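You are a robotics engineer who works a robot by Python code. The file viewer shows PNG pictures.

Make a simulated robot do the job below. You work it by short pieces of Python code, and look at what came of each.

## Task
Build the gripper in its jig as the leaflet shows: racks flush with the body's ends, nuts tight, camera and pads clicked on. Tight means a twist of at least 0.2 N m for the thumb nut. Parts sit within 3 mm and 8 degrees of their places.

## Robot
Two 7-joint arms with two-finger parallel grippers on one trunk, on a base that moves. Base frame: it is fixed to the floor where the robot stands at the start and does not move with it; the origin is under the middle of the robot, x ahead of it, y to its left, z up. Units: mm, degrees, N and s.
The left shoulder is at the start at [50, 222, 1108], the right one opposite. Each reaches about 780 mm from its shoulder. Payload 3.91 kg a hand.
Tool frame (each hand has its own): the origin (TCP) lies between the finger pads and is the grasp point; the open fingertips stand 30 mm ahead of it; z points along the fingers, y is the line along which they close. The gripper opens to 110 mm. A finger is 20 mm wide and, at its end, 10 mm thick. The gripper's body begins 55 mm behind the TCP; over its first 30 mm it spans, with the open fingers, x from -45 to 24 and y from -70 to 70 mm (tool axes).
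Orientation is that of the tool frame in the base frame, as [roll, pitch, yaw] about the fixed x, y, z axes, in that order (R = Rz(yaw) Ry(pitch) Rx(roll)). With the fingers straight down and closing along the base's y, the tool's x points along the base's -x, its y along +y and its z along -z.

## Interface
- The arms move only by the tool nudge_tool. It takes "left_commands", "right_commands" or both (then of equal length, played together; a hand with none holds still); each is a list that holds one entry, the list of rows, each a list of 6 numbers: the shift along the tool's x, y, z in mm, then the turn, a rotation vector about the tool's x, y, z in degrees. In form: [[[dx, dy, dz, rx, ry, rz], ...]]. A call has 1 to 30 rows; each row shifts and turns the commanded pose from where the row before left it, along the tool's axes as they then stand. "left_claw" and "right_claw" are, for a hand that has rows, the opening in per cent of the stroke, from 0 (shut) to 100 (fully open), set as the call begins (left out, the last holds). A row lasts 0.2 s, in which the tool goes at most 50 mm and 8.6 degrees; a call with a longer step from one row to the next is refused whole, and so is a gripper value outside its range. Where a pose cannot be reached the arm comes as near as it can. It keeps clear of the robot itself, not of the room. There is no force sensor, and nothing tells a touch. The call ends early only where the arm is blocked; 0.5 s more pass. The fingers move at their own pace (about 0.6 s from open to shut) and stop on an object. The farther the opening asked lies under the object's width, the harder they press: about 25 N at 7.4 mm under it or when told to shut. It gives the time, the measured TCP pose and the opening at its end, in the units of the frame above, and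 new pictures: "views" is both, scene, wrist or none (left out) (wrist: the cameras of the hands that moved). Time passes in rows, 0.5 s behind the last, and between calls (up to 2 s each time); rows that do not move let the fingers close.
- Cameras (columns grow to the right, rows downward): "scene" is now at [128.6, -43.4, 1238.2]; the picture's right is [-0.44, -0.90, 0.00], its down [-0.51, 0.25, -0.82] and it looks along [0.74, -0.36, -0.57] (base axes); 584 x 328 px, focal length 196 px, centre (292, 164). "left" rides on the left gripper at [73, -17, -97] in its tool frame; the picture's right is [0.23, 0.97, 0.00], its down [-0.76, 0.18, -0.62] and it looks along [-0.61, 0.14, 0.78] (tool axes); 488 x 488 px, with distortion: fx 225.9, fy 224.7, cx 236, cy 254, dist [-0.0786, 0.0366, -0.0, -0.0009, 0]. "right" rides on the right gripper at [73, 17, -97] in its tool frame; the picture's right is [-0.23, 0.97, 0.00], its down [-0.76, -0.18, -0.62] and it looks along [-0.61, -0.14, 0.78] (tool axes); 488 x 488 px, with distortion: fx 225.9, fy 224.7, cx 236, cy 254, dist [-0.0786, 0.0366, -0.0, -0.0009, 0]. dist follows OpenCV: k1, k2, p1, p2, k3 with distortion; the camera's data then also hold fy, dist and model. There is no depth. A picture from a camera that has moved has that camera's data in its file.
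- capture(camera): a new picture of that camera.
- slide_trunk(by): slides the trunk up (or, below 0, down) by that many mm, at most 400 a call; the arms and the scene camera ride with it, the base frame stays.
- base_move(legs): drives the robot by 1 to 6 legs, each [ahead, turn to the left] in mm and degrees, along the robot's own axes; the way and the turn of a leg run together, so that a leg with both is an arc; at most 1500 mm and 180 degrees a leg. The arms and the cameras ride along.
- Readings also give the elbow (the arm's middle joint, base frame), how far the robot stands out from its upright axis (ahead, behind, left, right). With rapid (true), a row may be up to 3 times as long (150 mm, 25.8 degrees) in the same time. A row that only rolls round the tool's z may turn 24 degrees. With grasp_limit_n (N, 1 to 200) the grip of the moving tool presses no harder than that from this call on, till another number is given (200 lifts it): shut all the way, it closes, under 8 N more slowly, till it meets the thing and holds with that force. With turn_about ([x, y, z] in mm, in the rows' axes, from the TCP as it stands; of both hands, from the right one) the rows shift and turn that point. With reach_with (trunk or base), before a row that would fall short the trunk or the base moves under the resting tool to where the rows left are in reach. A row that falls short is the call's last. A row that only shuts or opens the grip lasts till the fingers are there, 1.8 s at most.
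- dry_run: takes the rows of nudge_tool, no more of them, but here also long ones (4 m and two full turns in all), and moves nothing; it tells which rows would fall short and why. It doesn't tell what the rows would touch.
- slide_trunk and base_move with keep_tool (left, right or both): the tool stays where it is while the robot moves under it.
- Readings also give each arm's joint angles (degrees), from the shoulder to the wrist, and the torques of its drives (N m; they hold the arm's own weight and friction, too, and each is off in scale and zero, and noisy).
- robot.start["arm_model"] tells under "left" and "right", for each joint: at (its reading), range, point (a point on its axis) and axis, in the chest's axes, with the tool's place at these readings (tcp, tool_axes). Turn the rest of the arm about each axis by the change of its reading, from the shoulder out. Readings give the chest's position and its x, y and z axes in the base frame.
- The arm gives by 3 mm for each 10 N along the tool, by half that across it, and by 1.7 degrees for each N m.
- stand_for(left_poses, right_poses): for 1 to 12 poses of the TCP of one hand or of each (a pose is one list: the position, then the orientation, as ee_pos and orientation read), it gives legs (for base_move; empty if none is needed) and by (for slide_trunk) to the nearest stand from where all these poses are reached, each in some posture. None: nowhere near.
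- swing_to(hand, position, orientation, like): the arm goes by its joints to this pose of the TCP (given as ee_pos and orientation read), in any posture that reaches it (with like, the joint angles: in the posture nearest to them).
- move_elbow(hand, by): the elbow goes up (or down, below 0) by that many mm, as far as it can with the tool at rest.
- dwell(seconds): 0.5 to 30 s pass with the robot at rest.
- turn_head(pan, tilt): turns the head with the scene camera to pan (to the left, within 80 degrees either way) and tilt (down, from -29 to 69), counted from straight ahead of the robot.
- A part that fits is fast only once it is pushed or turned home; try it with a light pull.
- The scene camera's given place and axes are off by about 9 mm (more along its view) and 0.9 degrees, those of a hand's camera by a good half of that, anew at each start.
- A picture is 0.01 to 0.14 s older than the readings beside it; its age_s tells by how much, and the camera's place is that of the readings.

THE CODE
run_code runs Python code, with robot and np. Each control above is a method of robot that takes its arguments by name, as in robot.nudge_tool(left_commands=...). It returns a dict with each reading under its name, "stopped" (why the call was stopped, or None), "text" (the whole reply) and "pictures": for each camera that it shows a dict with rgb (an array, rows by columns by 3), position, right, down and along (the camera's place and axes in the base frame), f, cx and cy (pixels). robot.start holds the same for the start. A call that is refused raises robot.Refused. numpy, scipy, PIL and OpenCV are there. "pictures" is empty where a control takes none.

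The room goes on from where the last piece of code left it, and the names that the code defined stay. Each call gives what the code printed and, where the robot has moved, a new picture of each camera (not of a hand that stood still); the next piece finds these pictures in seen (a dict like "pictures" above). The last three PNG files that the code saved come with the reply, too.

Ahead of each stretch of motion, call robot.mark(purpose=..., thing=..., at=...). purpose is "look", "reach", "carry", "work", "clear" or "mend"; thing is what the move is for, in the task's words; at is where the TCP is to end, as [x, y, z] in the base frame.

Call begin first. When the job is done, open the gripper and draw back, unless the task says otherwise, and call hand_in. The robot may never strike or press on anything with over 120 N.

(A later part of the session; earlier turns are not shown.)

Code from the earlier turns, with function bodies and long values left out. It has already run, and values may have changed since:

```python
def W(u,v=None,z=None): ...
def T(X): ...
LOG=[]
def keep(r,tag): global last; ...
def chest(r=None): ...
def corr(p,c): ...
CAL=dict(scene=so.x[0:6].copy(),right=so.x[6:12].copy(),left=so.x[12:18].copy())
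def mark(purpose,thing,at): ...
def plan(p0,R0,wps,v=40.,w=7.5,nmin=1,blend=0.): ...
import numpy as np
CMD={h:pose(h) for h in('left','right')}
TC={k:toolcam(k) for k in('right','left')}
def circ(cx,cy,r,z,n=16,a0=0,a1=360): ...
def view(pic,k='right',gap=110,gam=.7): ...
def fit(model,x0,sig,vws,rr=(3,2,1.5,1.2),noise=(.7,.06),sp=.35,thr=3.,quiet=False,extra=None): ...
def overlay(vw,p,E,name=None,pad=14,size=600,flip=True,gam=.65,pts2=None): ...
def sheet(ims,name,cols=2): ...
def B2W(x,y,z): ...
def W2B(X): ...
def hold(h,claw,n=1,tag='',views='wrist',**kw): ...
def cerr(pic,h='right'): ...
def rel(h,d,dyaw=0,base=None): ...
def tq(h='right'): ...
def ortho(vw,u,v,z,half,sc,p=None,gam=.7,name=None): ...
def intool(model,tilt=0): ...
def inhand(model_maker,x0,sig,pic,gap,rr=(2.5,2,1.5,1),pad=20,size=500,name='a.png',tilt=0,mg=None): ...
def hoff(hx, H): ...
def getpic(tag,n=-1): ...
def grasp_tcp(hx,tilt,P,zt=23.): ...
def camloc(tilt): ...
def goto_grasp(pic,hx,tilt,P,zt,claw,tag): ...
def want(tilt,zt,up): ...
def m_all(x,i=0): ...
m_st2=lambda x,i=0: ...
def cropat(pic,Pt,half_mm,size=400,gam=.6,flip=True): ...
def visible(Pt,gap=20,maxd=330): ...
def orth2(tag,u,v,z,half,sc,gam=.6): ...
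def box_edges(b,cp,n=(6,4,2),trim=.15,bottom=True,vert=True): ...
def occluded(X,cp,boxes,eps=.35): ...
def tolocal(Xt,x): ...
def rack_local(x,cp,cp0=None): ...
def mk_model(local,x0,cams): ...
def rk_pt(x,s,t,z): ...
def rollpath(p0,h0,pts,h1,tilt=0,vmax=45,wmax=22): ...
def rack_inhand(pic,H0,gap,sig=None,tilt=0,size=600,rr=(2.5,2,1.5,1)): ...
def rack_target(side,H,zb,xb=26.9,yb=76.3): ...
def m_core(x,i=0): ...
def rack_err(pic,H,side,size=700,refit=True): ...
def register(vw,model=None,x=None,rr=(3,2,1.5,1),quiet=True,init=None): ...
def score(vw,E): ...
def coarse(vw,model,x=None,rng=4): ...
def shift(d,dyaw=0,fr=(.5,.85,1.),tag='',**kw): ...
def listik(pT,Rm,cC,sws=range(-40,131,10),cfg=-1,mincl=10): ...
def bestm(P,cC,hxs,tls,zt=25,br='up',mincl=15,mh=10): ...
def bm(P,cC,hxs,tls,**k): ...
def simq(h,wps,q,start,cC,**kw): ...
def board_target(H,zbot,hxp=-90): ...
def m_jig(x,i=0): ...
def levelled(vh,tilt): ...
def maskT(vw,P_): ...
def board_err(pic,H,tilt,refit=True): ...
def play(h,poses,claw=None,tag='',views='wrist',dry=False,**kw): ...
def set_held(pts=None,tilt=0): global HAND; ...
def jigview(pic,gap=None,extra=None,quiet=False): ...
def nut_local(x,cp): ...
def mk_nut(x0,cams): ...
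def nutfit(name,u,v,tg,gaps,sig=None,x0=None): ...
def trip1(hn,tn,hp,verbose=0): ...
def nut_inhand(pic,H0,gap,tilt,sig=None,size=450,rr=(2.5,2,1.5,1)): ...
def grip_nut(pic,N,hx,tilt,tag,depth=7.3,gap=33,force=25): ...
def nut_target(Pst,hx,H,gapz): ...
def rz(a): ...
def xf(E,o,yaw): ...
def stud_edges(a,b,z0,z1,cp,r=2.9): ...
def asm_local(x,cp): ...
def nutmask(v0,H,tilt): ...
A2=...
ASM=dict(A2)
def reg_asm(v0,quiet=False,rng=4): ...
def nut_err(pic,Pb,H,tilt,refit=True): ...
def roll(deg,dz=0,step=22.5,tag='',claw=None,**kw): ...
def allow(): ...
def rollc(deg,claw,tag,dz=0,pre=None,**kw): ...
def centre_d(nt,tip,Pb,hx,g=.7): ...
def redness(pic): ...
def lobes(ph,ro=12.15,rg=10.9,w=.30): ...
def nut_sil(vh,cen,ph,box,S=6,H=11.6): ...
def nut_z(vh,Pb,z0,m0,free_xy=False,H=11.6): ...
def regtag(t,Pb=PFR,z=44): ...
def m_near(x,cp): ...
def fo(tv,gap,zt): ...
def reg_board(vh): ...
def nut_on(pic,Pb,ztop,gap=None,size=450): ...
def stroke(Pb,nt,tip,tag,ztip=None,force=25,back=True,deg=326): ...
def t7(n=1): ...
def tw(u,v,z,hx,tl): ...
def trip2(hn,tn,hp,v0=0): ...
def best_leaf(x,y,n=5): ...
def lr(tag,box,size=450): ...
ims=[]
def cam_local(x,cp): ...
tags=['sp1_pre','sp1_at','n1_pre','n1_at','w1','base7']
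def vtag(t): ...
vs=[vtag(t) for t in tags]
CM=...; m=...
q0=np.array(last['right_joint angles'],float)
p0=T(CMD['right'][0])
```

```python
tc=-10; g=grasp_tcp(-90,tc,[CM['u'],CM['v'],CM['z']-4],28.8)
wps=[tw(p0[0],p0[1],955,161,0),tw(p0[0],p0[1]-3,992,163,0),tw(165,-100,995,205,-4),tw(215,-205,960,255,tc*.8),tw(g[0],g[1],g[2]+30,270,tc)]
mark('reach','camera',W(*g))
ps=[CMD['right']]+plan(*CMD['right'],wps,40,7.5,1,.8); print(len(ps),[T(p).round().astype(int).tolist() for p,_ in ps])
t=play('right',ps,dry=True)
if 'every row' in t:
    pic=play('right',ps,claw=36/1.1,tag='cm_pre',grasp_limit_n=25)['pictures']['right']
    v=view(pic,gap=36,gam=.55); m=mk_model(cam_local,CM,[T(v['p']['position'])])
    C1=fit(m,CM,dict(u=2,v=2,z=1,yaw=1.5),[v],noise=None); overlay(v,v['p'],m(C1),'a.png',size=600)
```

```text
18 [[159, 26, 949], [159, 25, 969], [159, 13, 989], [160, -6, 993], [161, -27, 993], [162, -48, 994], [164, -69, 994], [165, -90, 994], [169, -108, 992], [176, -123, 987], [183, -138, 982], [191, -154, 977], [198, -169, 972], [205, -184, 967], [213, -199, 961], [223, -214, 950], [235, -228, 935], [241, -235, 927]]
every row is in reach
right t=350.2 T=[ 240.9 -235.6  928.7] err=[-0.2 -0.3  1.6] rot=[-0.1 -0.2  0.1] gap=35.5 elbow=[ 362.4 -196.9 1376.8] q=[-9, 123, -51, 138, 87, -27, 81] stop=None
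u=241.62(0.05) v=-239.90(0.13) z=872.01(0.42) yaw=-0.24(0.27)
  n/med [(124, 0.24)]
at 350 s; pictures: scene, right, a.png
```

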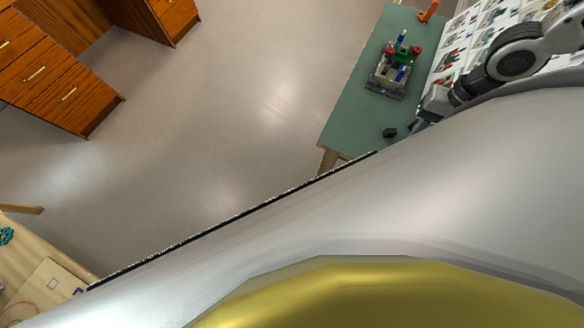

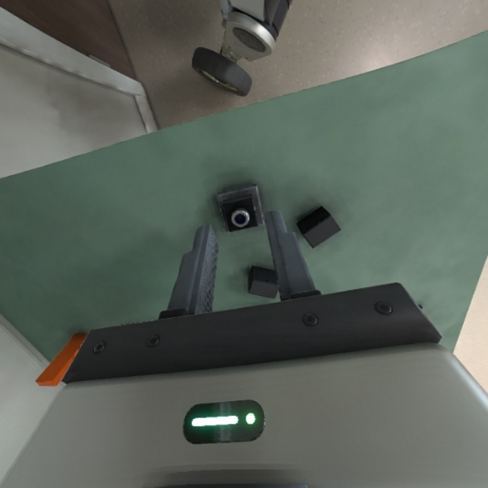

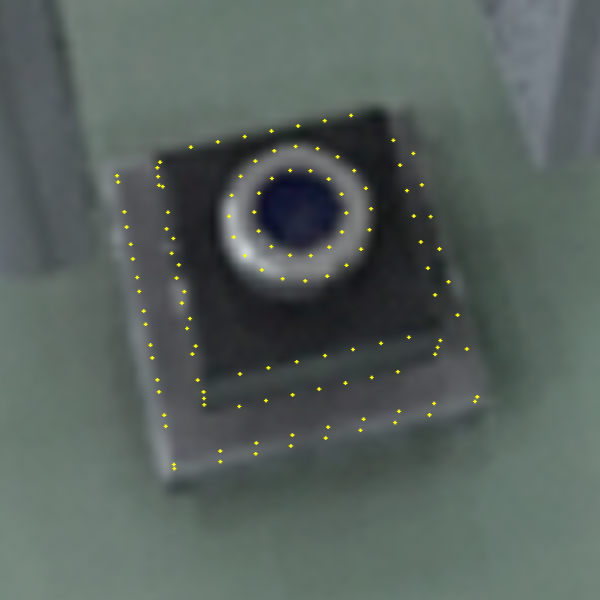

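```python
pic=goto_grasp(pic,-90,tc,[C1['u'],C1['v'],872.3-4],28.8,36,'cm_at'); cerr(pic)
def cm_inhand(pic,H0,gap,sig,hh=0,rr=(2.5,2,1.5,1)):
    H0=dict(H0,hh=hh); return inhand(mk_model(cam_local,H0,[camloc(tc)]),H0,sig,pic,gap,tilt=tc,size=500,rr=rr,pad=12)
H0=dict(CM,yaw=0,**want(tc,28.8,4)); print({k:round(H0[k],1) for k in 'uvz'})
HC=cm_inhand(pic,H0,36,dict(u=1.5,v=1.5,z=1,yaw=1),hh=CM['hh'])
```

```text
d [  0.8  -1.8 -31.8]
right t=351.2 T=[ 240.9 -238.2  895.3] err=[-1.  -1.1 -0. ] rot=[-0.1 -0.1  0. ] gap=35.5 elbow=[ 371.5 -180.2 1337.7] q=[-12, 114, -50, 134, 76, -28, 89] stop=None
  true-cmd [-1.15, 0.8, -0.55] [0.03, 0.13, -0.16]
{'u': np.float64(5.0), 'v': 0, 'z': np.float64(-24.4)}
u=5.68(0.17) v=-0.92(0.06) z=-23.95(0.43) yaw=-1.03(0.32)
  n/med [(82, 0.38)]
at 351 s; pictures: scene, right, a.png
```

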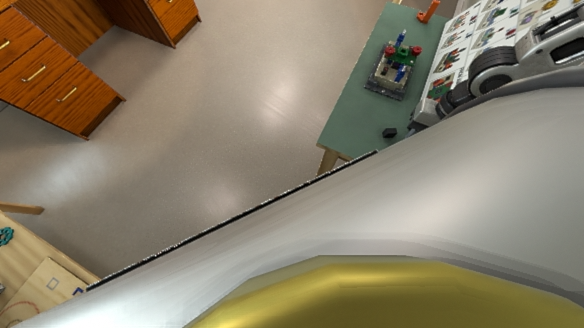

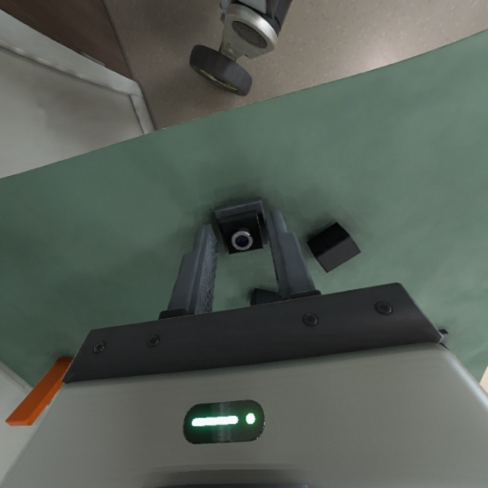

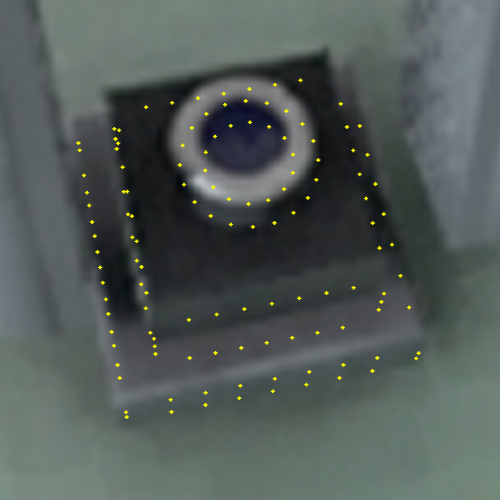

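```python
def ih(local,pic,H0,gap,tilt,sig,rng=4,rr=(2,1.5,1),size=500,pad=12,gam=.55,name='a.png',axes='uv'):
    tv=view(pic,gap=gap,gam=gam); tv['p']=corr(TC['right'],CAL['right']); m=intool(mk_model(local,H0,[camloc(tilt)]),tilt)
    if rng:
        gs=np.arange(-rng,rng+.1,.7); _,a,b=max((score(tv,m(dict(H0,**{axes[0]:H0[axes[0]]+a,axes[1]:H0[axes[1]]+b}))),a,b) for a in gs for b in gs if abs(b)<2.5); H0=dict(H0,**{axes[0]:H0[axes[0]]+a,axes[1]:H0[axes[1]]+b})
    x=fit(m,H0,sig,[tv],rr=rr,noise=None); ih.img=overlay(tv,tv['p'],m(x),name,pad=pad,size=size,gam=gam); return x
HC=ih(cam_local,pic,H0,36,tc,dict(u=1.5,v=1.5,z=1,yaw=1))
```

```text
u=3.79(0.12) v=-0.96(0.05) z=-22.47(0.31) yaw=0.12(0.25)
  n/med [(111, 0.25)]
at 351 s; pictures: a.png
```

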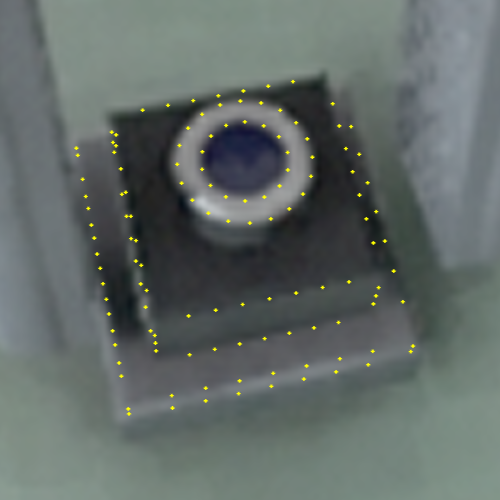

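```python
play('right',[rel('right',[-1.0,0,1.4])],tag='cm_at2',views='none')
pic=hold('right',0,tag='cm_grip',grasp_limit_n=200)['pictures']['right']
HC=ih(cam_local,pic,dict(HC,z=-23.8,v=.2),last['right_finger_gap'],tc,dict(u=1.5,v=1,z=1,yaw=1),rng=2)
```

```text
right t=351.7 T=[ 241.4 -238.5  896.4] err=[ 0.4 -1.3 -0.3] rot=[-0.1 -0.1  0. ] gap=35.5 elbow=[ 376.1 -179.8 1339.3] q=[-12, 115, -50, 135, 76, -29, 90] stop=None
right t=352.3 T=[ 241.4 -238.2  896.4] err=[ 0.5 -1.1 -0.3] rot=[-0.1 -0.1  0. ] gap=22.8 elbow=[ 376.1 -179.8 1339.3] q=[-12, 115, -50, 135, 76, -29, 90] stop=None
u=4.03(0.14) v=0.28(0.07) z=-23.31(0.37) yaw=0.54(0.33)
  n/med [(74, 0.18)]
at 352 s; pictures: scene, right, a.png
```

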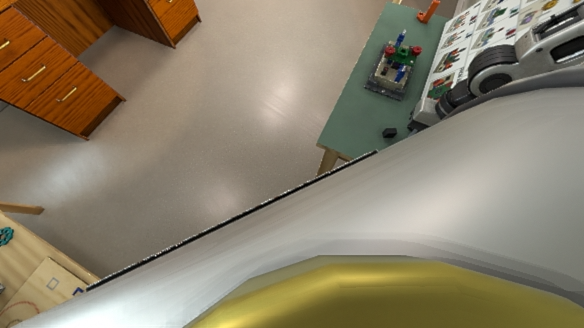

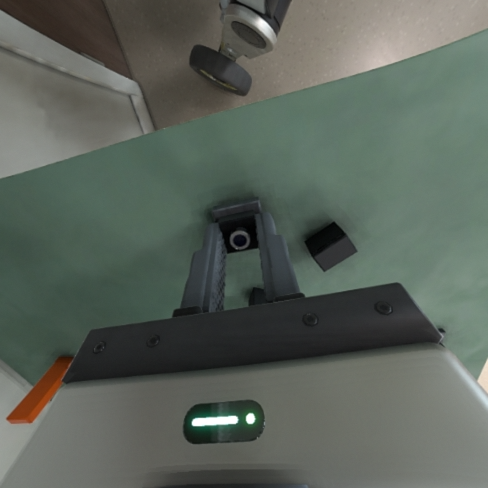

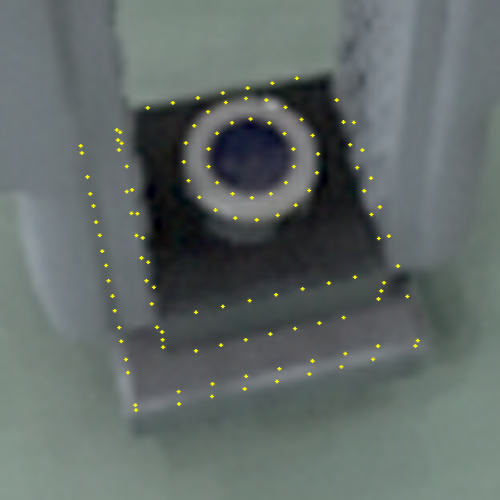

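```python
SOCK=np.array([ASM['bx'],ASM['by'],ASM['bz']+ASM['bh']]); print(SOCK,ASM)
mark('carry','camera',B2W(SOCK[0],SOCK[1],SOCK[2]+12+23))
pic=shift([0,0,36],fr=(.2,.55,1.),tag='cm_up')
HC=ih(cam_local,pic,dict(HC,hh=0),last['right_finger_gap'],tc,dict(u=1.5,v=1,z=1,yaw=1),rng=0,pad=30)
```

```text
[-0.3  0.2 35.6] {'u': np.float64(125.32392802350674), 'v': np.float64(9.034681012473865), 'z': np.float64(883.6427872040078), 'yaw': np.float64(-0.043871926824218394), 'hw': np.float64(42.055927706046454), 'hl': np.float64(76.46709354099937), 'py': np.float64(-10.071856228216006), 'pw': np.float64(10.398143957244598), 'pl': np.float64(20.172602993736568), 'sx': np.float64(22.07174358920037), 'sy': np.float64(55.72254589188497), 'sw': np.float64(7.333992647423815), 'sl': np.float64(11.29797019537193), 'bz': np.float64(24.890366075615873), 'bx': np.float64(-0.2642228745684923), 'by': np.float64(0.24665478405042096), 'byaw': np.float64(0.12081520270920335), 'bt': np.float64(4.3), 'bh': np.float64(10.731273196016707), 'bo': np.float64(13.259931227578823), 'so': np.float64(6.345215629386503), 'bl': np.float64(41.38092621496547), 'bw': np.float64(26.61666008736729), 'rb': np.float64(-76.73769036263711), 'rf': np.float64(75.91550012265859), 'rxb': np.float64(26.683233543989132), 'rxf': np.float64(-26.8479774249602), 'rz': np.float64(1.344353457215771), 'lz': np.float64(38.24223397399978), 'shz': np.float64(29.187652959872104), 'swz': np.float64(11.219433780856248)}
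right t=353.3 T=[ 240.1 -237.2  932.9] err=[-0.8 -0.   0.2] rot=[-0.  -0.1  0. ] gap=22.8 elbow=[ 363.6 -200.1 1380. ] q=[-8, 124, -52, 139, 88, -26, 81] stop=None
u=3.84(0.19) v=0.29(0.09) z=-23.66(0.46) yaw=0.70(0.51)
  n/med [(57, 0.19)]
at 353 s; pictures: scene, right, a.png
```

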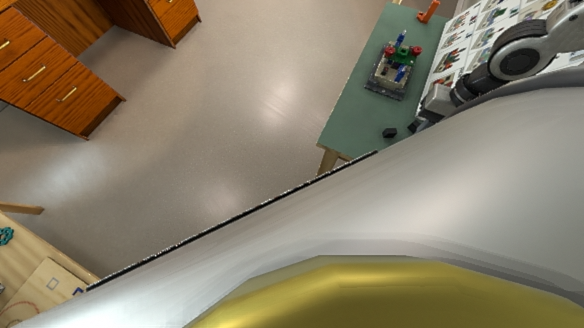

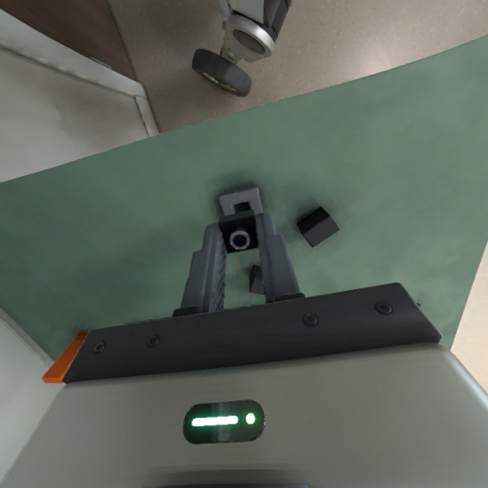

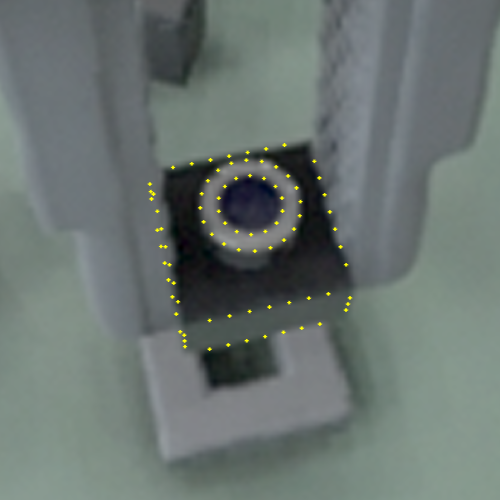

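```python
PH=10.
def part_target(Pb,hx,H): return T(B2W(*Pb))-hoff(hx,H)
hxj=179.2
tg=part_target(SOCK+[0,0,12.3+PH+7],hxj,HC); print(tg)
p0=T(CMD['right'][0])
wps=[tw(220,-205,965,255,tc),tw(175,-135,1000,225,tc),tw(135,-35,1003,192,tc),tw(tg[0],tg[1],tg[2]+14,hxj,tc),tw(*tg,hxj,tc)]
q,i=simq('right',wps,np.array(last['right_joint angles'],float),CMD['right'],chest()); print(q.round(),i)
ps=plan(*CMD['right'],wps,40,7.5,1,.8); print(len(ps),[T(p).round().astype(int).tolist() for p,_ in ps])
t=play('right',ps,dry=True)
def cm_err(pic,H,refit=True,gap=None):
    gap=gap or last['right_finger_gap']
    if refit: H=ih(cam_local,pic,dict(H,hh=0),gap,tc,dict(u=.6,v=.4,z=.5,yaw=.5),rng=0,size=450)
    v0=view(pic,gap=gap); tp,Rl=levelled(v0,tc)
    maskT(v0,[tp+Rl@[H['u']+a,H['v']+b,H['z']+c] for a in(-13,13) for b in(-13,13) for c in(3,-14)])
    vh=reg_asm(v0); tp,Rl=levelled(vh,tc)
    top=W2B(W(tp+Rl@[H['u'],H['v'],H['z']])); bot=W2B(W(tp+Rl@[H['u'],H['v'],H['z']-12.3-PH])); e=(SOCK-bot)[:2]
    yw=(np.degrees(np.arctan2(Rl[1,0],Rl[0,0]))+H['yaw']-ASM['byaw']+45)%90-45
    print('err',e.round(2).tolist(),'block bottom over boss',round(top[2]-12.3-SOCK[2],2),'yaw',round(yw,2),'lean',np.degrees(Rl[:2,2]).round(2).tolist(),'tcp-cmd',(tp-T(CMD['right'][0])).round(2).tolist())
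    sheet([ih.img if ih.img.shape[0]==450 else np.zeros((450,450,3),np.uint8),overlay(vh,vh['p'],reg_asm.E,None,size=450)],'a.png'); cm_err.vh=vh
    return H,e,top[2]-12.3-SOCK[2],yw
if 'every row' in t:
    pic=play('right',ps,tag='cm_hover')['pictures']['right']; HC,e,h,yw=cm_err(pic,HC)
```

```text
[128.9   9.5 972.2]
[-35. 122. -10.  90. 137. -40. 128.] {'arm': 72, 'hand': 44, 'err': np.float64(0.0), 'jm': 20, 'j6': 26, 'j4': 138, 'dq': 7, 'sw': 37}
14 [[236, -229, 940], [226, -214, 956], [215, -198, 968], [205, -181, 977], [194, -165, 985], [183, -148, 994], [173, -129, 999], [164, -108, 1001], [156, -86, 1001], [147, -64, 1002], [139, -42, 1002], [133, -19, 997], [130, 4, 985], [129, 10, 972]]
every row is in reach
right t=356.5 T=[131.4   9.2 971.2] err=[ 2.5 -0.3 -1. ] rot=[ 0.2  0.2 -0. ] gap=22.8 elbow=[ 303.9 -157.  1349.2] q=[-35, 122, -10, 90, 137, -40, 128] stop=None
u=3.72(0.17) v=0.27(0.08) z=-23.73(0.37) yaw=0.84(0.42)
  n/med [(50, 0.28)] 
u=126.00(0.05) v=9.09(0.04) z=882.58(0.15) yaw=-0.60(0.04)
  n/med [(184, 0.38)] 
err [0.32, -1.34] block bottom over boss 18.37 yaw 0.38 lean [0.1, -0.26] tcp-cmd [-0.36, 1.14, 1.44]
at 357 s; pictures: scene, right, a.png
```

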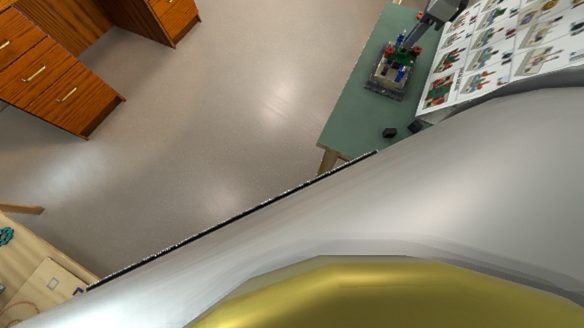

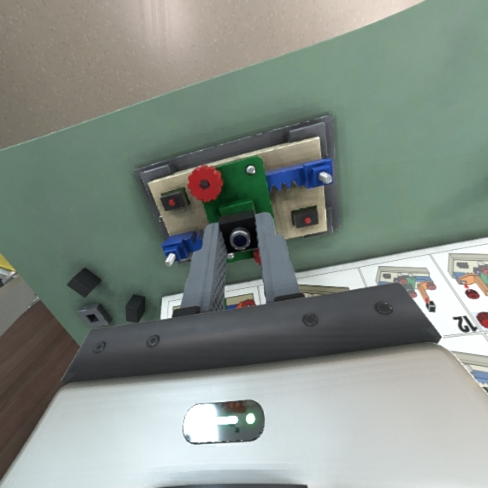

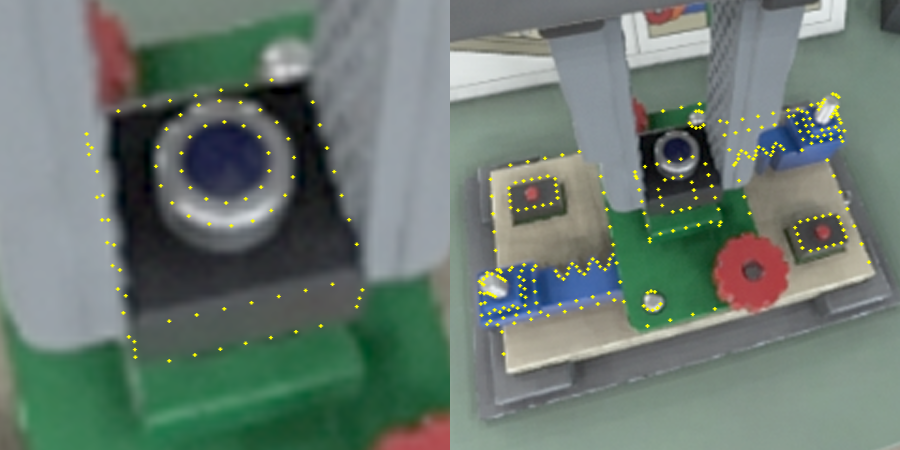

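```python
tags=['n2_wb','n2_t4','n2_t4b','n2_t5','n2_g6','n2_t6','cm_hover']
vs=[]
for t in tags:
    v0=vtag(t); v0=view(v0['raw'],gap=[e for e in LOG if e['tag']==t and e['cam']=='right'][-1]['r']['right_finger_gap'])
    if t=='cm_hover': v0['m']=cm_err.vh['m']
    vs.append(reg_asm(v0,quiet=True))
m=mk_model(asm_local,ASM,[T(v['p']['position']) for v in vs])
A2=fit(m,ASM,dict(bx=.5,by=.5,byaw=.4,bz=.4,rb=1,rf=1,rxb=.4,rxf=.4,so=.2,bo=.2),vs,noise=(.7,.2))
sheet([overlay(vs[i],fit.cams[i],m(A2,i),size=600) for i in (1,2,4,6)],'a.png')
```

```text
Traceback (most recent call last):
  File "code254", line 8, in <module>
    A2=fit(m,ASM,dict(bx=.5,by=.5,byaw=.4,bz=.4,rb=1,rf=1,rxb=.4,rxf=.4,so=.2,bo=.2),vs,noise=(.7,.2))
  File "code39", line 53, in fit
    s=least_squares(rs,z,method='lm',max_nfev=40*(len(z)+1)); z=s.x
  File "code39", line 49, in rs
    x=un(z); out=[((fproj(p,model(x,i)[m[0],:3])-m[1][m[0]])*m[2][m[0]]).sum(1)/sp for i,(p,m) in enumerate(zip(cams(z),ms))]
                            ~~~~~^^^^^
  File "code140", line 46, in <lambda>
    return lambda x,i=0: place(local(x,cps[i])[0][vis[i]],x['u'],x['v'],x['z'],x['yaw'])
                               ~~~~~~~~~~~~~~~~~~^^^^^^^^
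IndexError: boolean index did not match indexed array along axis 0; size of axis is 444 but size of corresponding boolean axis is 449
at 357 s; pictures: none, as the robot has not moved
```

```python
def linmodel(local,x0,keys,cams):
    m=mk_model(local,x0,cams); E0=[m(x0,i) for i in range(len(cams))]
    J=[{k:(m(dict(x0,**{k:x0[k]+1e-4}),i)-E0[i])/1e-4 for k in keys} for i in range(len(cams))]
    return lambda x,i=0:E0[i]+sum(J[i][k]*(x[k]-x0[k]) for k in keys)
sg=dict(bx=.5,by=.5,byaw=.4,bz=.4,rb=1,rf=1,rxb=.4,rxf=.4,so=.2,bo=.2)
m=linmodel(asm_local,ASM,list(sg),[T(v['p']['position']) for v in vs])
A2=fit(m,ASM,sg,vs,noise=(.7,.2))
sheet([overlay(vs[i],fit.cams[i],m(A2,i),size=600) for i in (1,2,4,6)],'a.png')
```

```text
bz=24.86(0.09) bx=0.06(0.04) by=0.13(0.05) byaw=-0.17(0.09) bo=13.11(0.03) so=6.24(0.04) rb=-74.93(0.05) rf=76.43(0.04) rxb=25.90(0.05) rxf=-25.66(0.04)
  n/med [(164, 0.32), (246, 0.32), (165, 0.3), (252, 0.27), (262, 0.32), (259, 0.28), (199, 0.25)] ('dcam', [[1.8, 0.5, -0.1], [0.6, 0.8, 0.1], [0.5, 0.6, 0.4], [-0.2, 0.1, 0.1], [0.3, -0.6, 0.7], [0.0, -0.0, -0.3], [0.4, 0.1, -0.5]])
at 357 s; pictures: a.png
```

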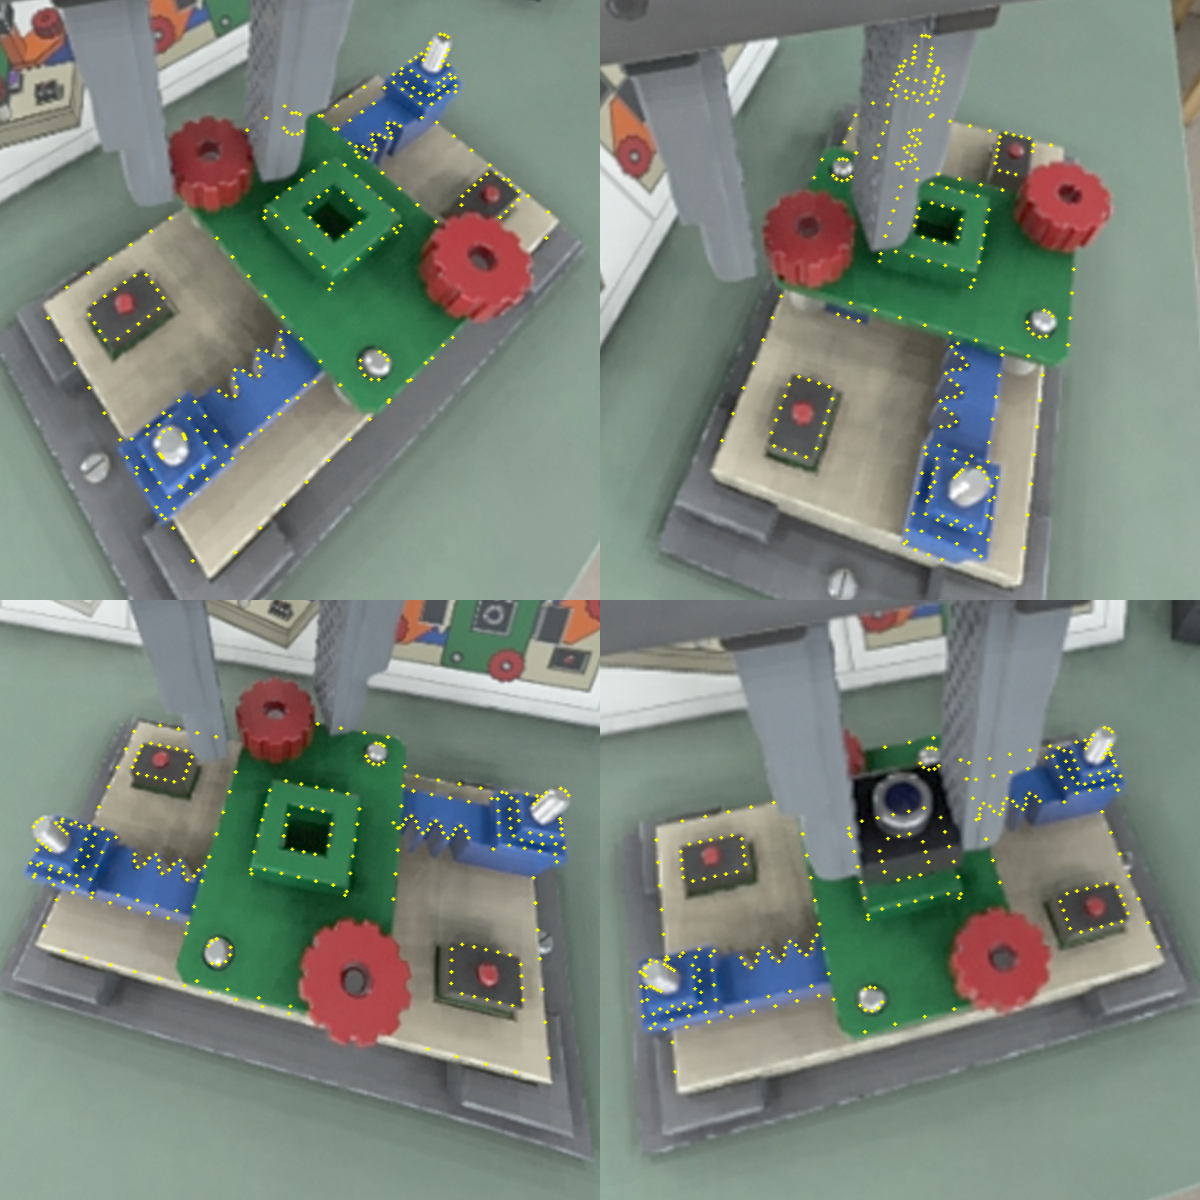

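```python
ASM=A2; SOCK=np.array([ASM['bx'],ASM['by'],ASM['bz']+ASM['bh']])
HC,e,h,yw=cm_err(pic,HC,refit=False)
```

```text
u=125.25(0.04) v=8.96(0.04) z=882.95(0.12) yaw=-0.22(0.04)
  n/med [(197, 0.24)] 
err [-0.12, -1.6] block bottom over boss 18.02 yaw 0.28 lean [0.1, -0.26] tcp-cmd [0.4, 1.26, 1.06]
at 357 s; pictures: a.png
```

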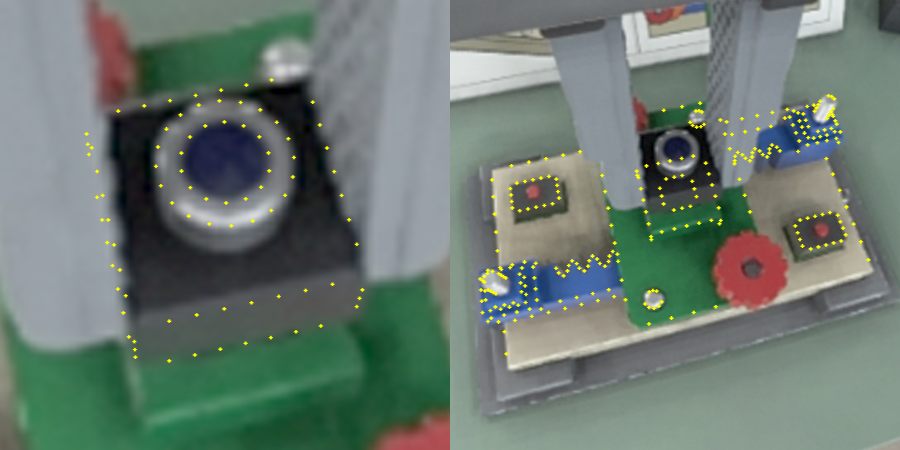

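```python
pic=shift([e[0],e[1],-6.8],-yw,tag='cm_s1'); HC,e,h,yw=cm_err(pic,HC)
```

```text
right t=357.3 T=[129.2   7.5 964.4] err=[ 0.4 -0.4 -1. ] rot=[ 0.2  0.1 -0.3] gap=22.8 elbow=[ 305.  -152.1 1345.7] q=[-36, 122, -10, 91, 137, -38, 129] stop=None
u=3.95(0.16) v=0.19(0.08) z=-23.45(0.36) yaw=0.69(0.42)
  n/med [(53, 0.27)] 
u=125.25(0.04) v=9.20(0.04) z=882.70(0.11) yaw=-0.17(0.04)
  n/med [(186, 0.27)] 
err [0.8, -0.43] block bottom over boss 11.18 yaw -0.28 lean [0.09, -0.18] tcp-cmd [-0.18, 1.64, 0.74]
at 357 s; pictures: scene, right, a.png
```

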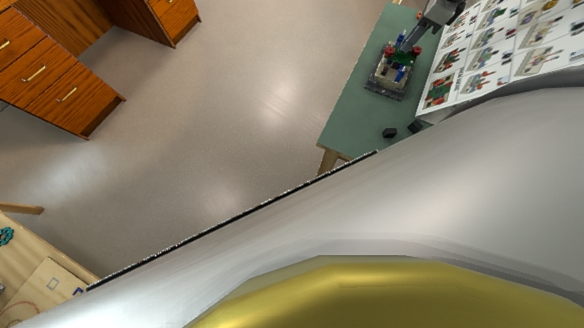

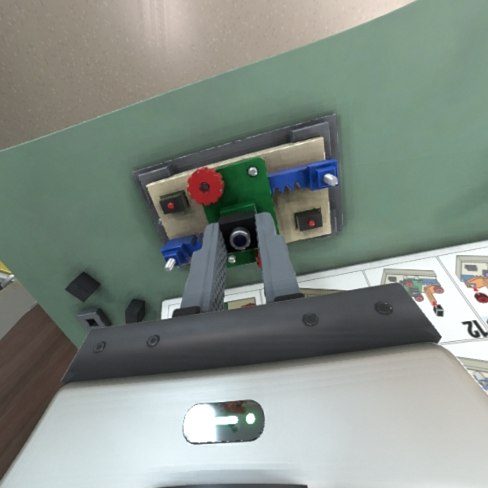

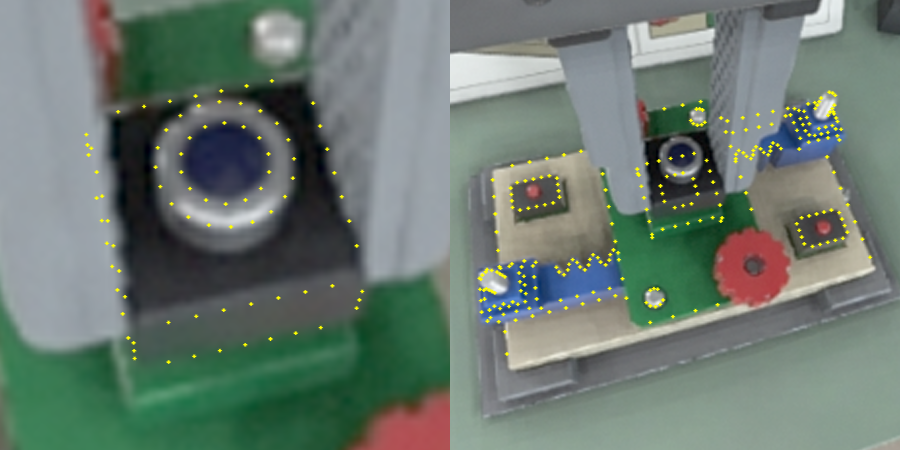

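```python
pic=play('right',[rel('right',[.6,-.4,-.8]),rel('right',[.6,-.4,-3]),rel('right',[.6,-.4,-5])],tag='cm_in1')['pictures']['right']; tq(); HC,e,h,yw=cm_err(pic,HC)
```

```text
right t=358.2 T=[130.2   6.8 962.4] err=[ 0.9 -0.7  2. ] rot=[ 0.3  0.1 -0.3] gap=22.8 elbow=[ 302.9 -153.2 1346.7] q=[-37, 122, -9, 91, 137, -38, 129] stop=None
  torques [6.67, 10.95, 2.68, -1.58, 0.08, 0.09, -0.05]
u=4.12(0.15) v=0.14(0.08) z=-23.11(0.36) yaw=0.61(0.39)
  n/med [(55, 0.25)] 
u=125.50(0.04) v=9.25(0.04) z=882.26(0.11) yaw=-0.30(0.04)
  n/med [(187, 0.22)] 
err [0.68, 0.14] block bottom over boss 8.53 yaw -0.33 lean [0.05, -0.42] tcp-cmd [-0.53, 1.23, 2.74]
at 358 s; pictures: scene, right, a.png
```

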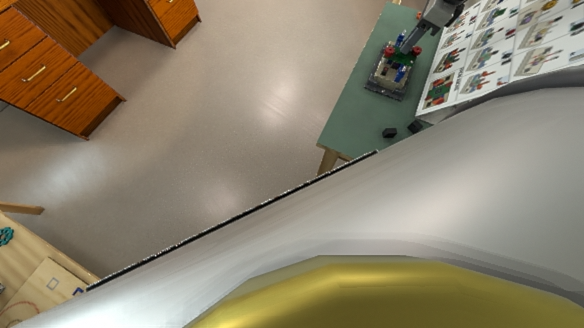

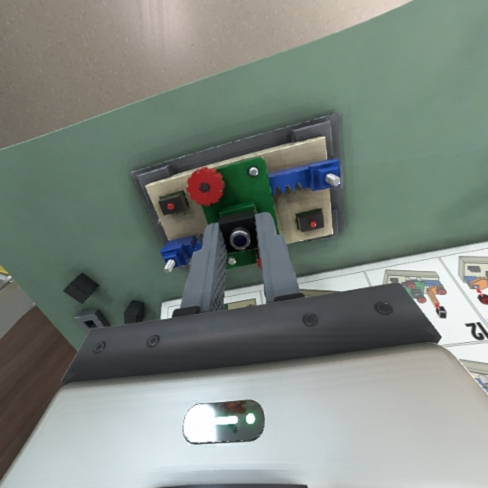

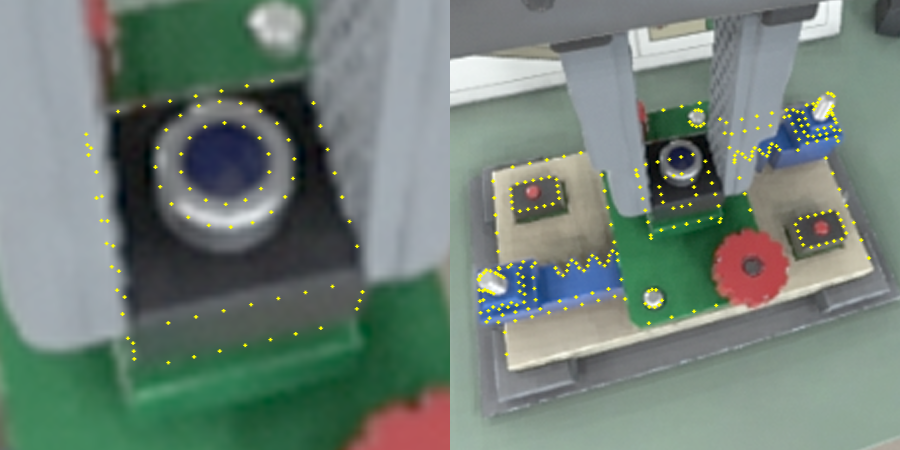

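```python
pic=play('right',[rel('right',[.2,0,1.5]),rel('right',[.7,.1,1.5]),rel('right',[1.2,.1,1.5])],tag='cm_in2')['pictures']['right']; tq(); HC,e,h,yw=cm_err(pic,HC)
```

```text
right t=358.8 T=[130.6   7.  962.4] err=[ 0.  -0.6  0.5] rot=[ 0.2  0.2 -0.3] gap=22.8 elbow=[ 301.7 -154.9 1346.3] q=[-37, 122, -10, 90, 137, -38, 128] stop=None
  torques [7.51, 11.33, 2.1, -2.37, -0.07, -0.06, -0.09]
u=4.24(0.15) v=0.08(0.08) z=-22.78(0.36) yaw=0.56(0.38)
  n/med [(55, 0.23)] 
u=126.28(0.04) v=8.42(0.04) z=883.92(0.11) yaw=-0.15(0.04)
  n/med [(188, 0.27)] 
err [0.54, -0.11] block bottom over boss 8.78 yaw -0.41 lean [0.13, -0.24] tcp-cmd [-1.4, 1.47, 1.17]
at 359 s; pictures: scene, a.png
```

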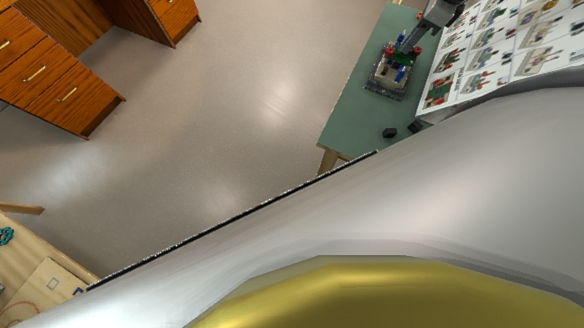

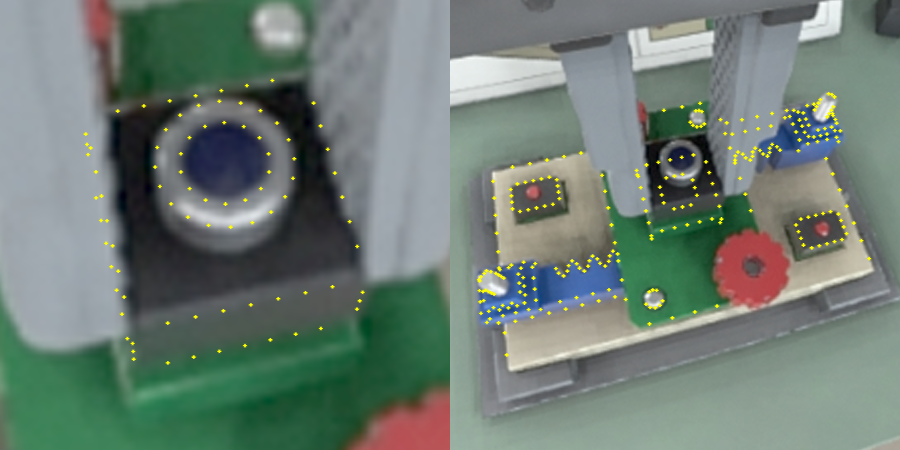

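```python
HC0=dict(HC,u=3.9,v=.2,z=-23.5,yaw=.6)
pic=play('right',[rel('right',[.6,0,0]),rel('right',[1.1,0,0])],tag='cm_in3')['pictures']['right']; tq(); _,e,h,yw=cm_err(pic,HC0)
```

```text
right t=359.5 T=[131.3   7.5 961.2] err=[-0.4 -0.1 -0.7] rot=[ 0.3  0.3 -0.2] gap=22.8 elbow=[ 303.6 -155.7 1344.1] q=[-36, 121, -10, 91, 137, -38, 128] stop=None
  torques [7.24, 12.4, 2.33, -2.64, -0.18, -0.15, -0.07]
u=4.07(0.15) v=0.15(0.08) z=-23.22(0.36) yaw=0.55(0.39)
  n/med [(54, 0.26)] 
u=126.44(0.04) v=8.65(0.04) z=882.03(0.11) yaw=-0.12(0.04)
  n/med [(189, 0.25)] 
err [0.15, -0.19] block bottom over boss 8.54 yaw -0.52 lean [0.24, -0.25] tcp-cmd [-2.19, 1.6, 1.35]
at 360 s; pictures: scene, a.png
```

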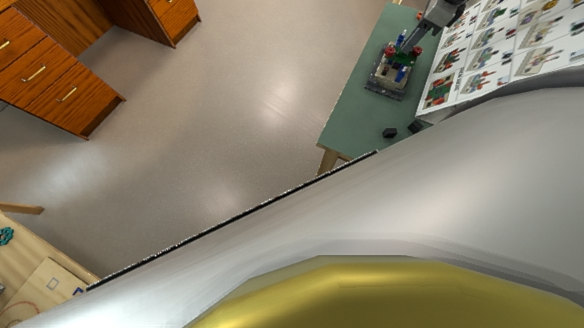

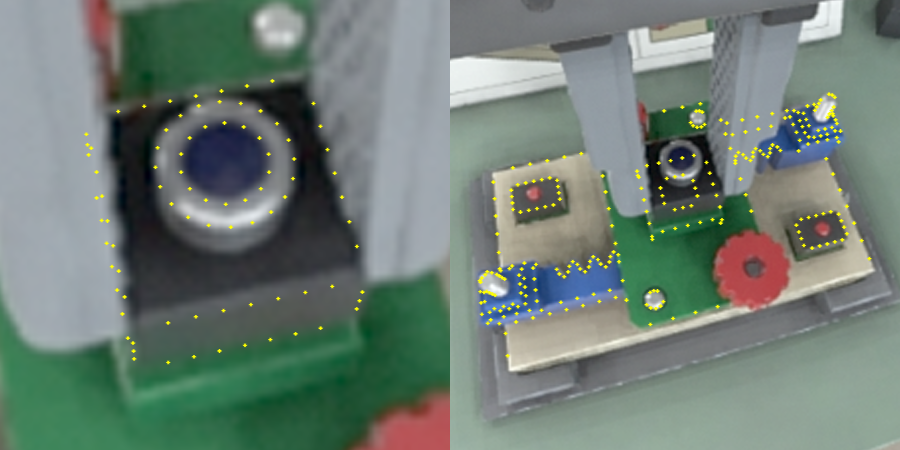

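```python
mark('work','camera',B2W(SOCK[0],SOCK[1],SOCK[2]+12+23))
pic=play('right',[rel('right',[-.3,0,-2]),rel('right',[-.6,0,-4]),rel('right',[-.8,0,-6])],tag='cm_in4')['pictures']['right']; tq(); _,e,h,yw=cm_err(pic,HC0)
```

```text
right t=360.4 T=[132.    7.7 959.9] err=[1.2 0.1 4. ] rot=[ 0.4  0.3 -0.2] gap=22.8 elbow=[ 303.1 -151.8 1342.5] q=[-37, 121, -9, 90, 137, -38, 128] stop=None
  torques [5.77, 9.93, 1.82, -2.13, -0.18, 0.01, -0.09]
u=4.05(0.15) v=0.15(0.08) z=-23.26(0.37) yaw=0.34(0.39)
  n/med [(55, 0.27)] 
u=126.85(0.04) v=9.05(0.04) z=881.93(0.11) yaw=-0.10(0.04)
  n/med [(188, 0.31)] 
err [0.12, -0.37] block bottom over boss 6.43 yaw -0.65 lean [0.2, -0.24] tcp-cmd [-1.41, 1.79, 5.29]
at 360 s; pictures: scene, a.png
```

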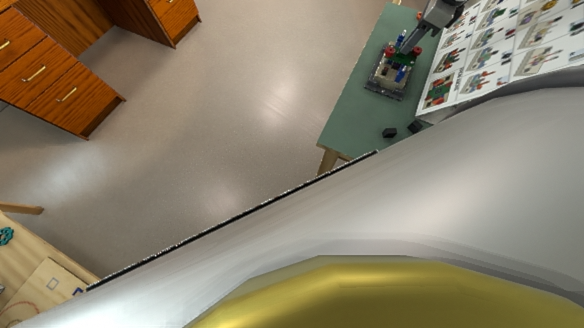

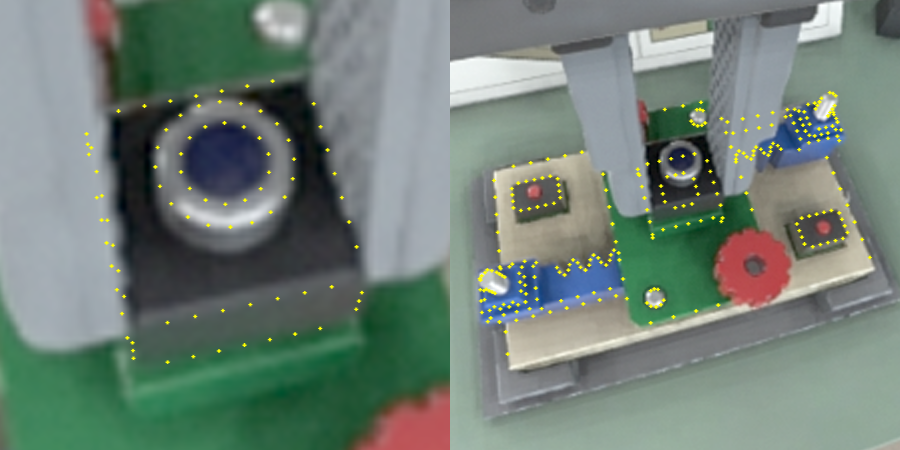

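```python
pic=play('right',[rel('right',[-.8,0,-1.5]),rel('right',[-1.4,0,-4]),rel('right',[-1.5,0,-6.5])],tag='cm_in5')['pictures']['right']; tq(); HCx,e,h,yw=cm_err(pic,HC0)
```

```text
right t=361.1 T=[130.    8.4 956.5] err=[0.6 0.7 7.1] rot=[ 0.3  0.1 -0.2] gap=22.8 elbow=[ 304.5 -152.2 1340.5] q=[-39, 121, -8, 90, 136, -38, 128] stop=None
  torques [4.22, 8.95, 2.05, -0.05, 0.12, 0.33, 0.0]
u=4.15(0.15) v=0.12(0.08) z=-23.11(0.36) yaw=0.41(0.37)
  n/med [(54, 0.18)] 
u=126.40(0.04) v=9.61(0.04) z=882.51(0.11) yaw=-0.13(0.03)
  n/med [(182, 0.27)] 
err [1.03, -0.62] block bottom over boss 2.33 yaw -0.58 lean [-0.04, -0.52] tcp-cmd [-0.91, 1.79, 7.55]
at 361 s; pictures: scene, right, a.png
```

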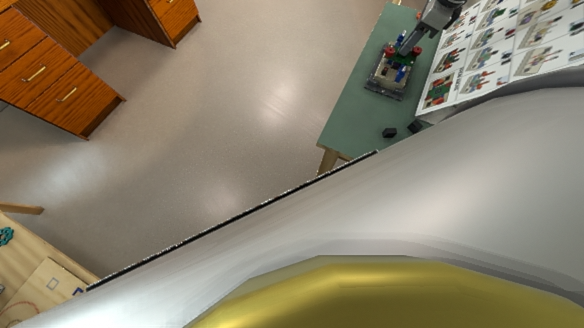

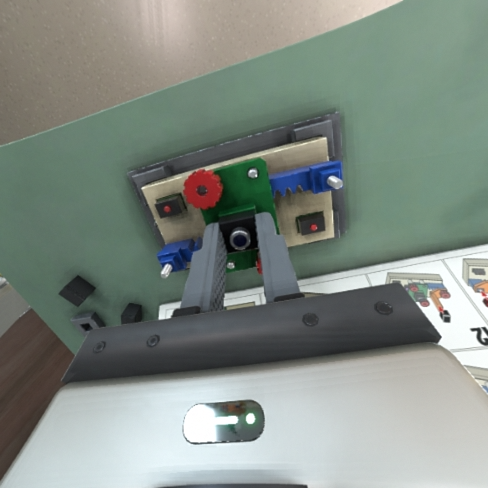

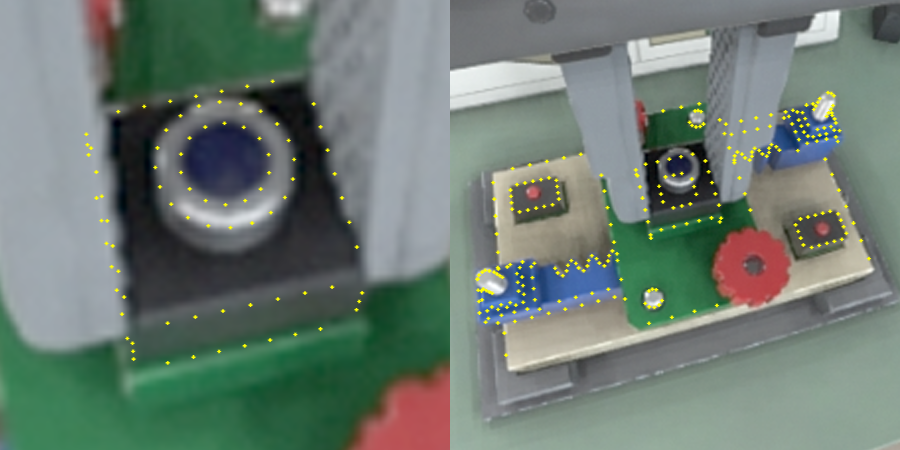

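```python
pic=play('right',[rel('right',[0,-.2,-1.7]),rel('right',[0,-.4,-3.4]),rel('right',[0,-.4,-5])],tag='cm_in6')['pictures']['right']; tq(); HCx,e,h,yw=cm_err(pic,HC0)
```

```text
right t=361.8 T=[129.9   8.2 956.3] err=[ 0.5  1.  11.9] rot=[ 0.4  0.1 -0.2] gap=22.8 elbow=[ 304.2 -146.5 1334.7] q=[-39, 121, -8, 90, 136, -37, 129] stop=None
  torques [2.21, 7.49, 1.91, 0.3, 0.16, 0.52, -0.03]
u=4.17(0.15) v=0.13(0.08) z=-23.07(0.36) yaw=0.46(0.39)
  n/med [(55, 0.18)] 
u=126.45(0.04) v=9.58(0.04) z=882.49(0.10) yaw=-0.16(0.03)
  n/med [(181, 0.28)] 
err [1.22, -0.63] block bottom over boss 2.26 yaw -0.5 lean [-0.05, -0.61] tcp-cmd [-1.09, 2.14, 12.45]
at 362 s; pictures: scene, a.png
```

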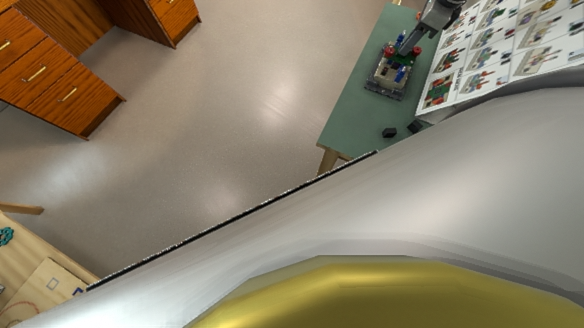

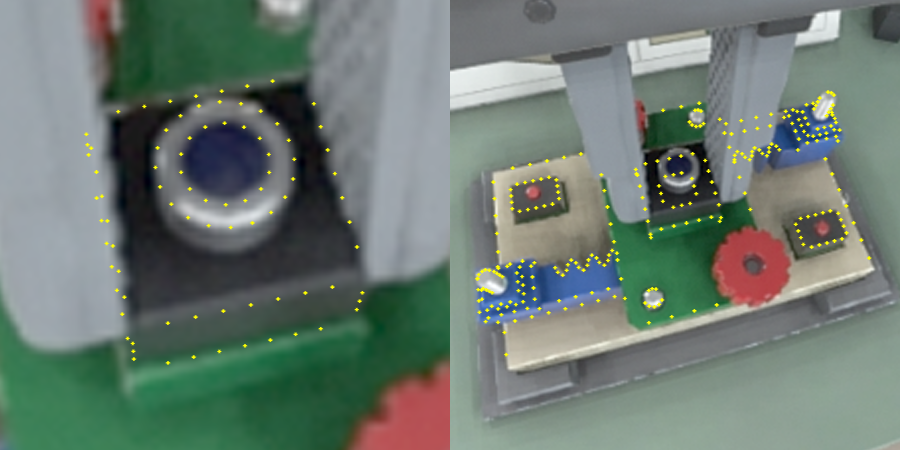

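```python
pic=play('right',[rel('right',[.4,0,5]),rel('right',[.8,0,10]),rel('right',[.9,0,12.5]),rel('right',[.9,0,14.2])],tag='cm_pull')['pictures']['right']; tq(); HCx,e,h,yw=cm_err(pic,HC0)
```

```text
right t=363.0 T=[130.5   7.3 956.9] err=[ 0.2  0.  -1.7] rot=[-0.  -0.1 -0.1] gap=22.8 elbow=[ 306.4 -151.3 1339.5] q=[-38, 121, -9, 90, 136, -38, 129] stop=None
  torques [9.21, 13.52, 3.63, -3.06, 0.15, -0.06, -0.08]
u=4.20(0.15) v=0.10(0.08) z=-23.02(0.36) yaw=0.46(0.38)
  n/med [(56, 0.22)] 
u=127.30(0.04) v=7.64(0.04) z=883.13(0.11) yaw=-0.15(0.03)
  n/med [(186, 0.26)] 
err [0.28, -0.47] block bottom over boss 2.74 yaw -0.53 lean [-0.16, -0.04] tcp-cmd [-1.11, 2.39, -1.31]
at 363 s; pictures: scene, left, a.png
```

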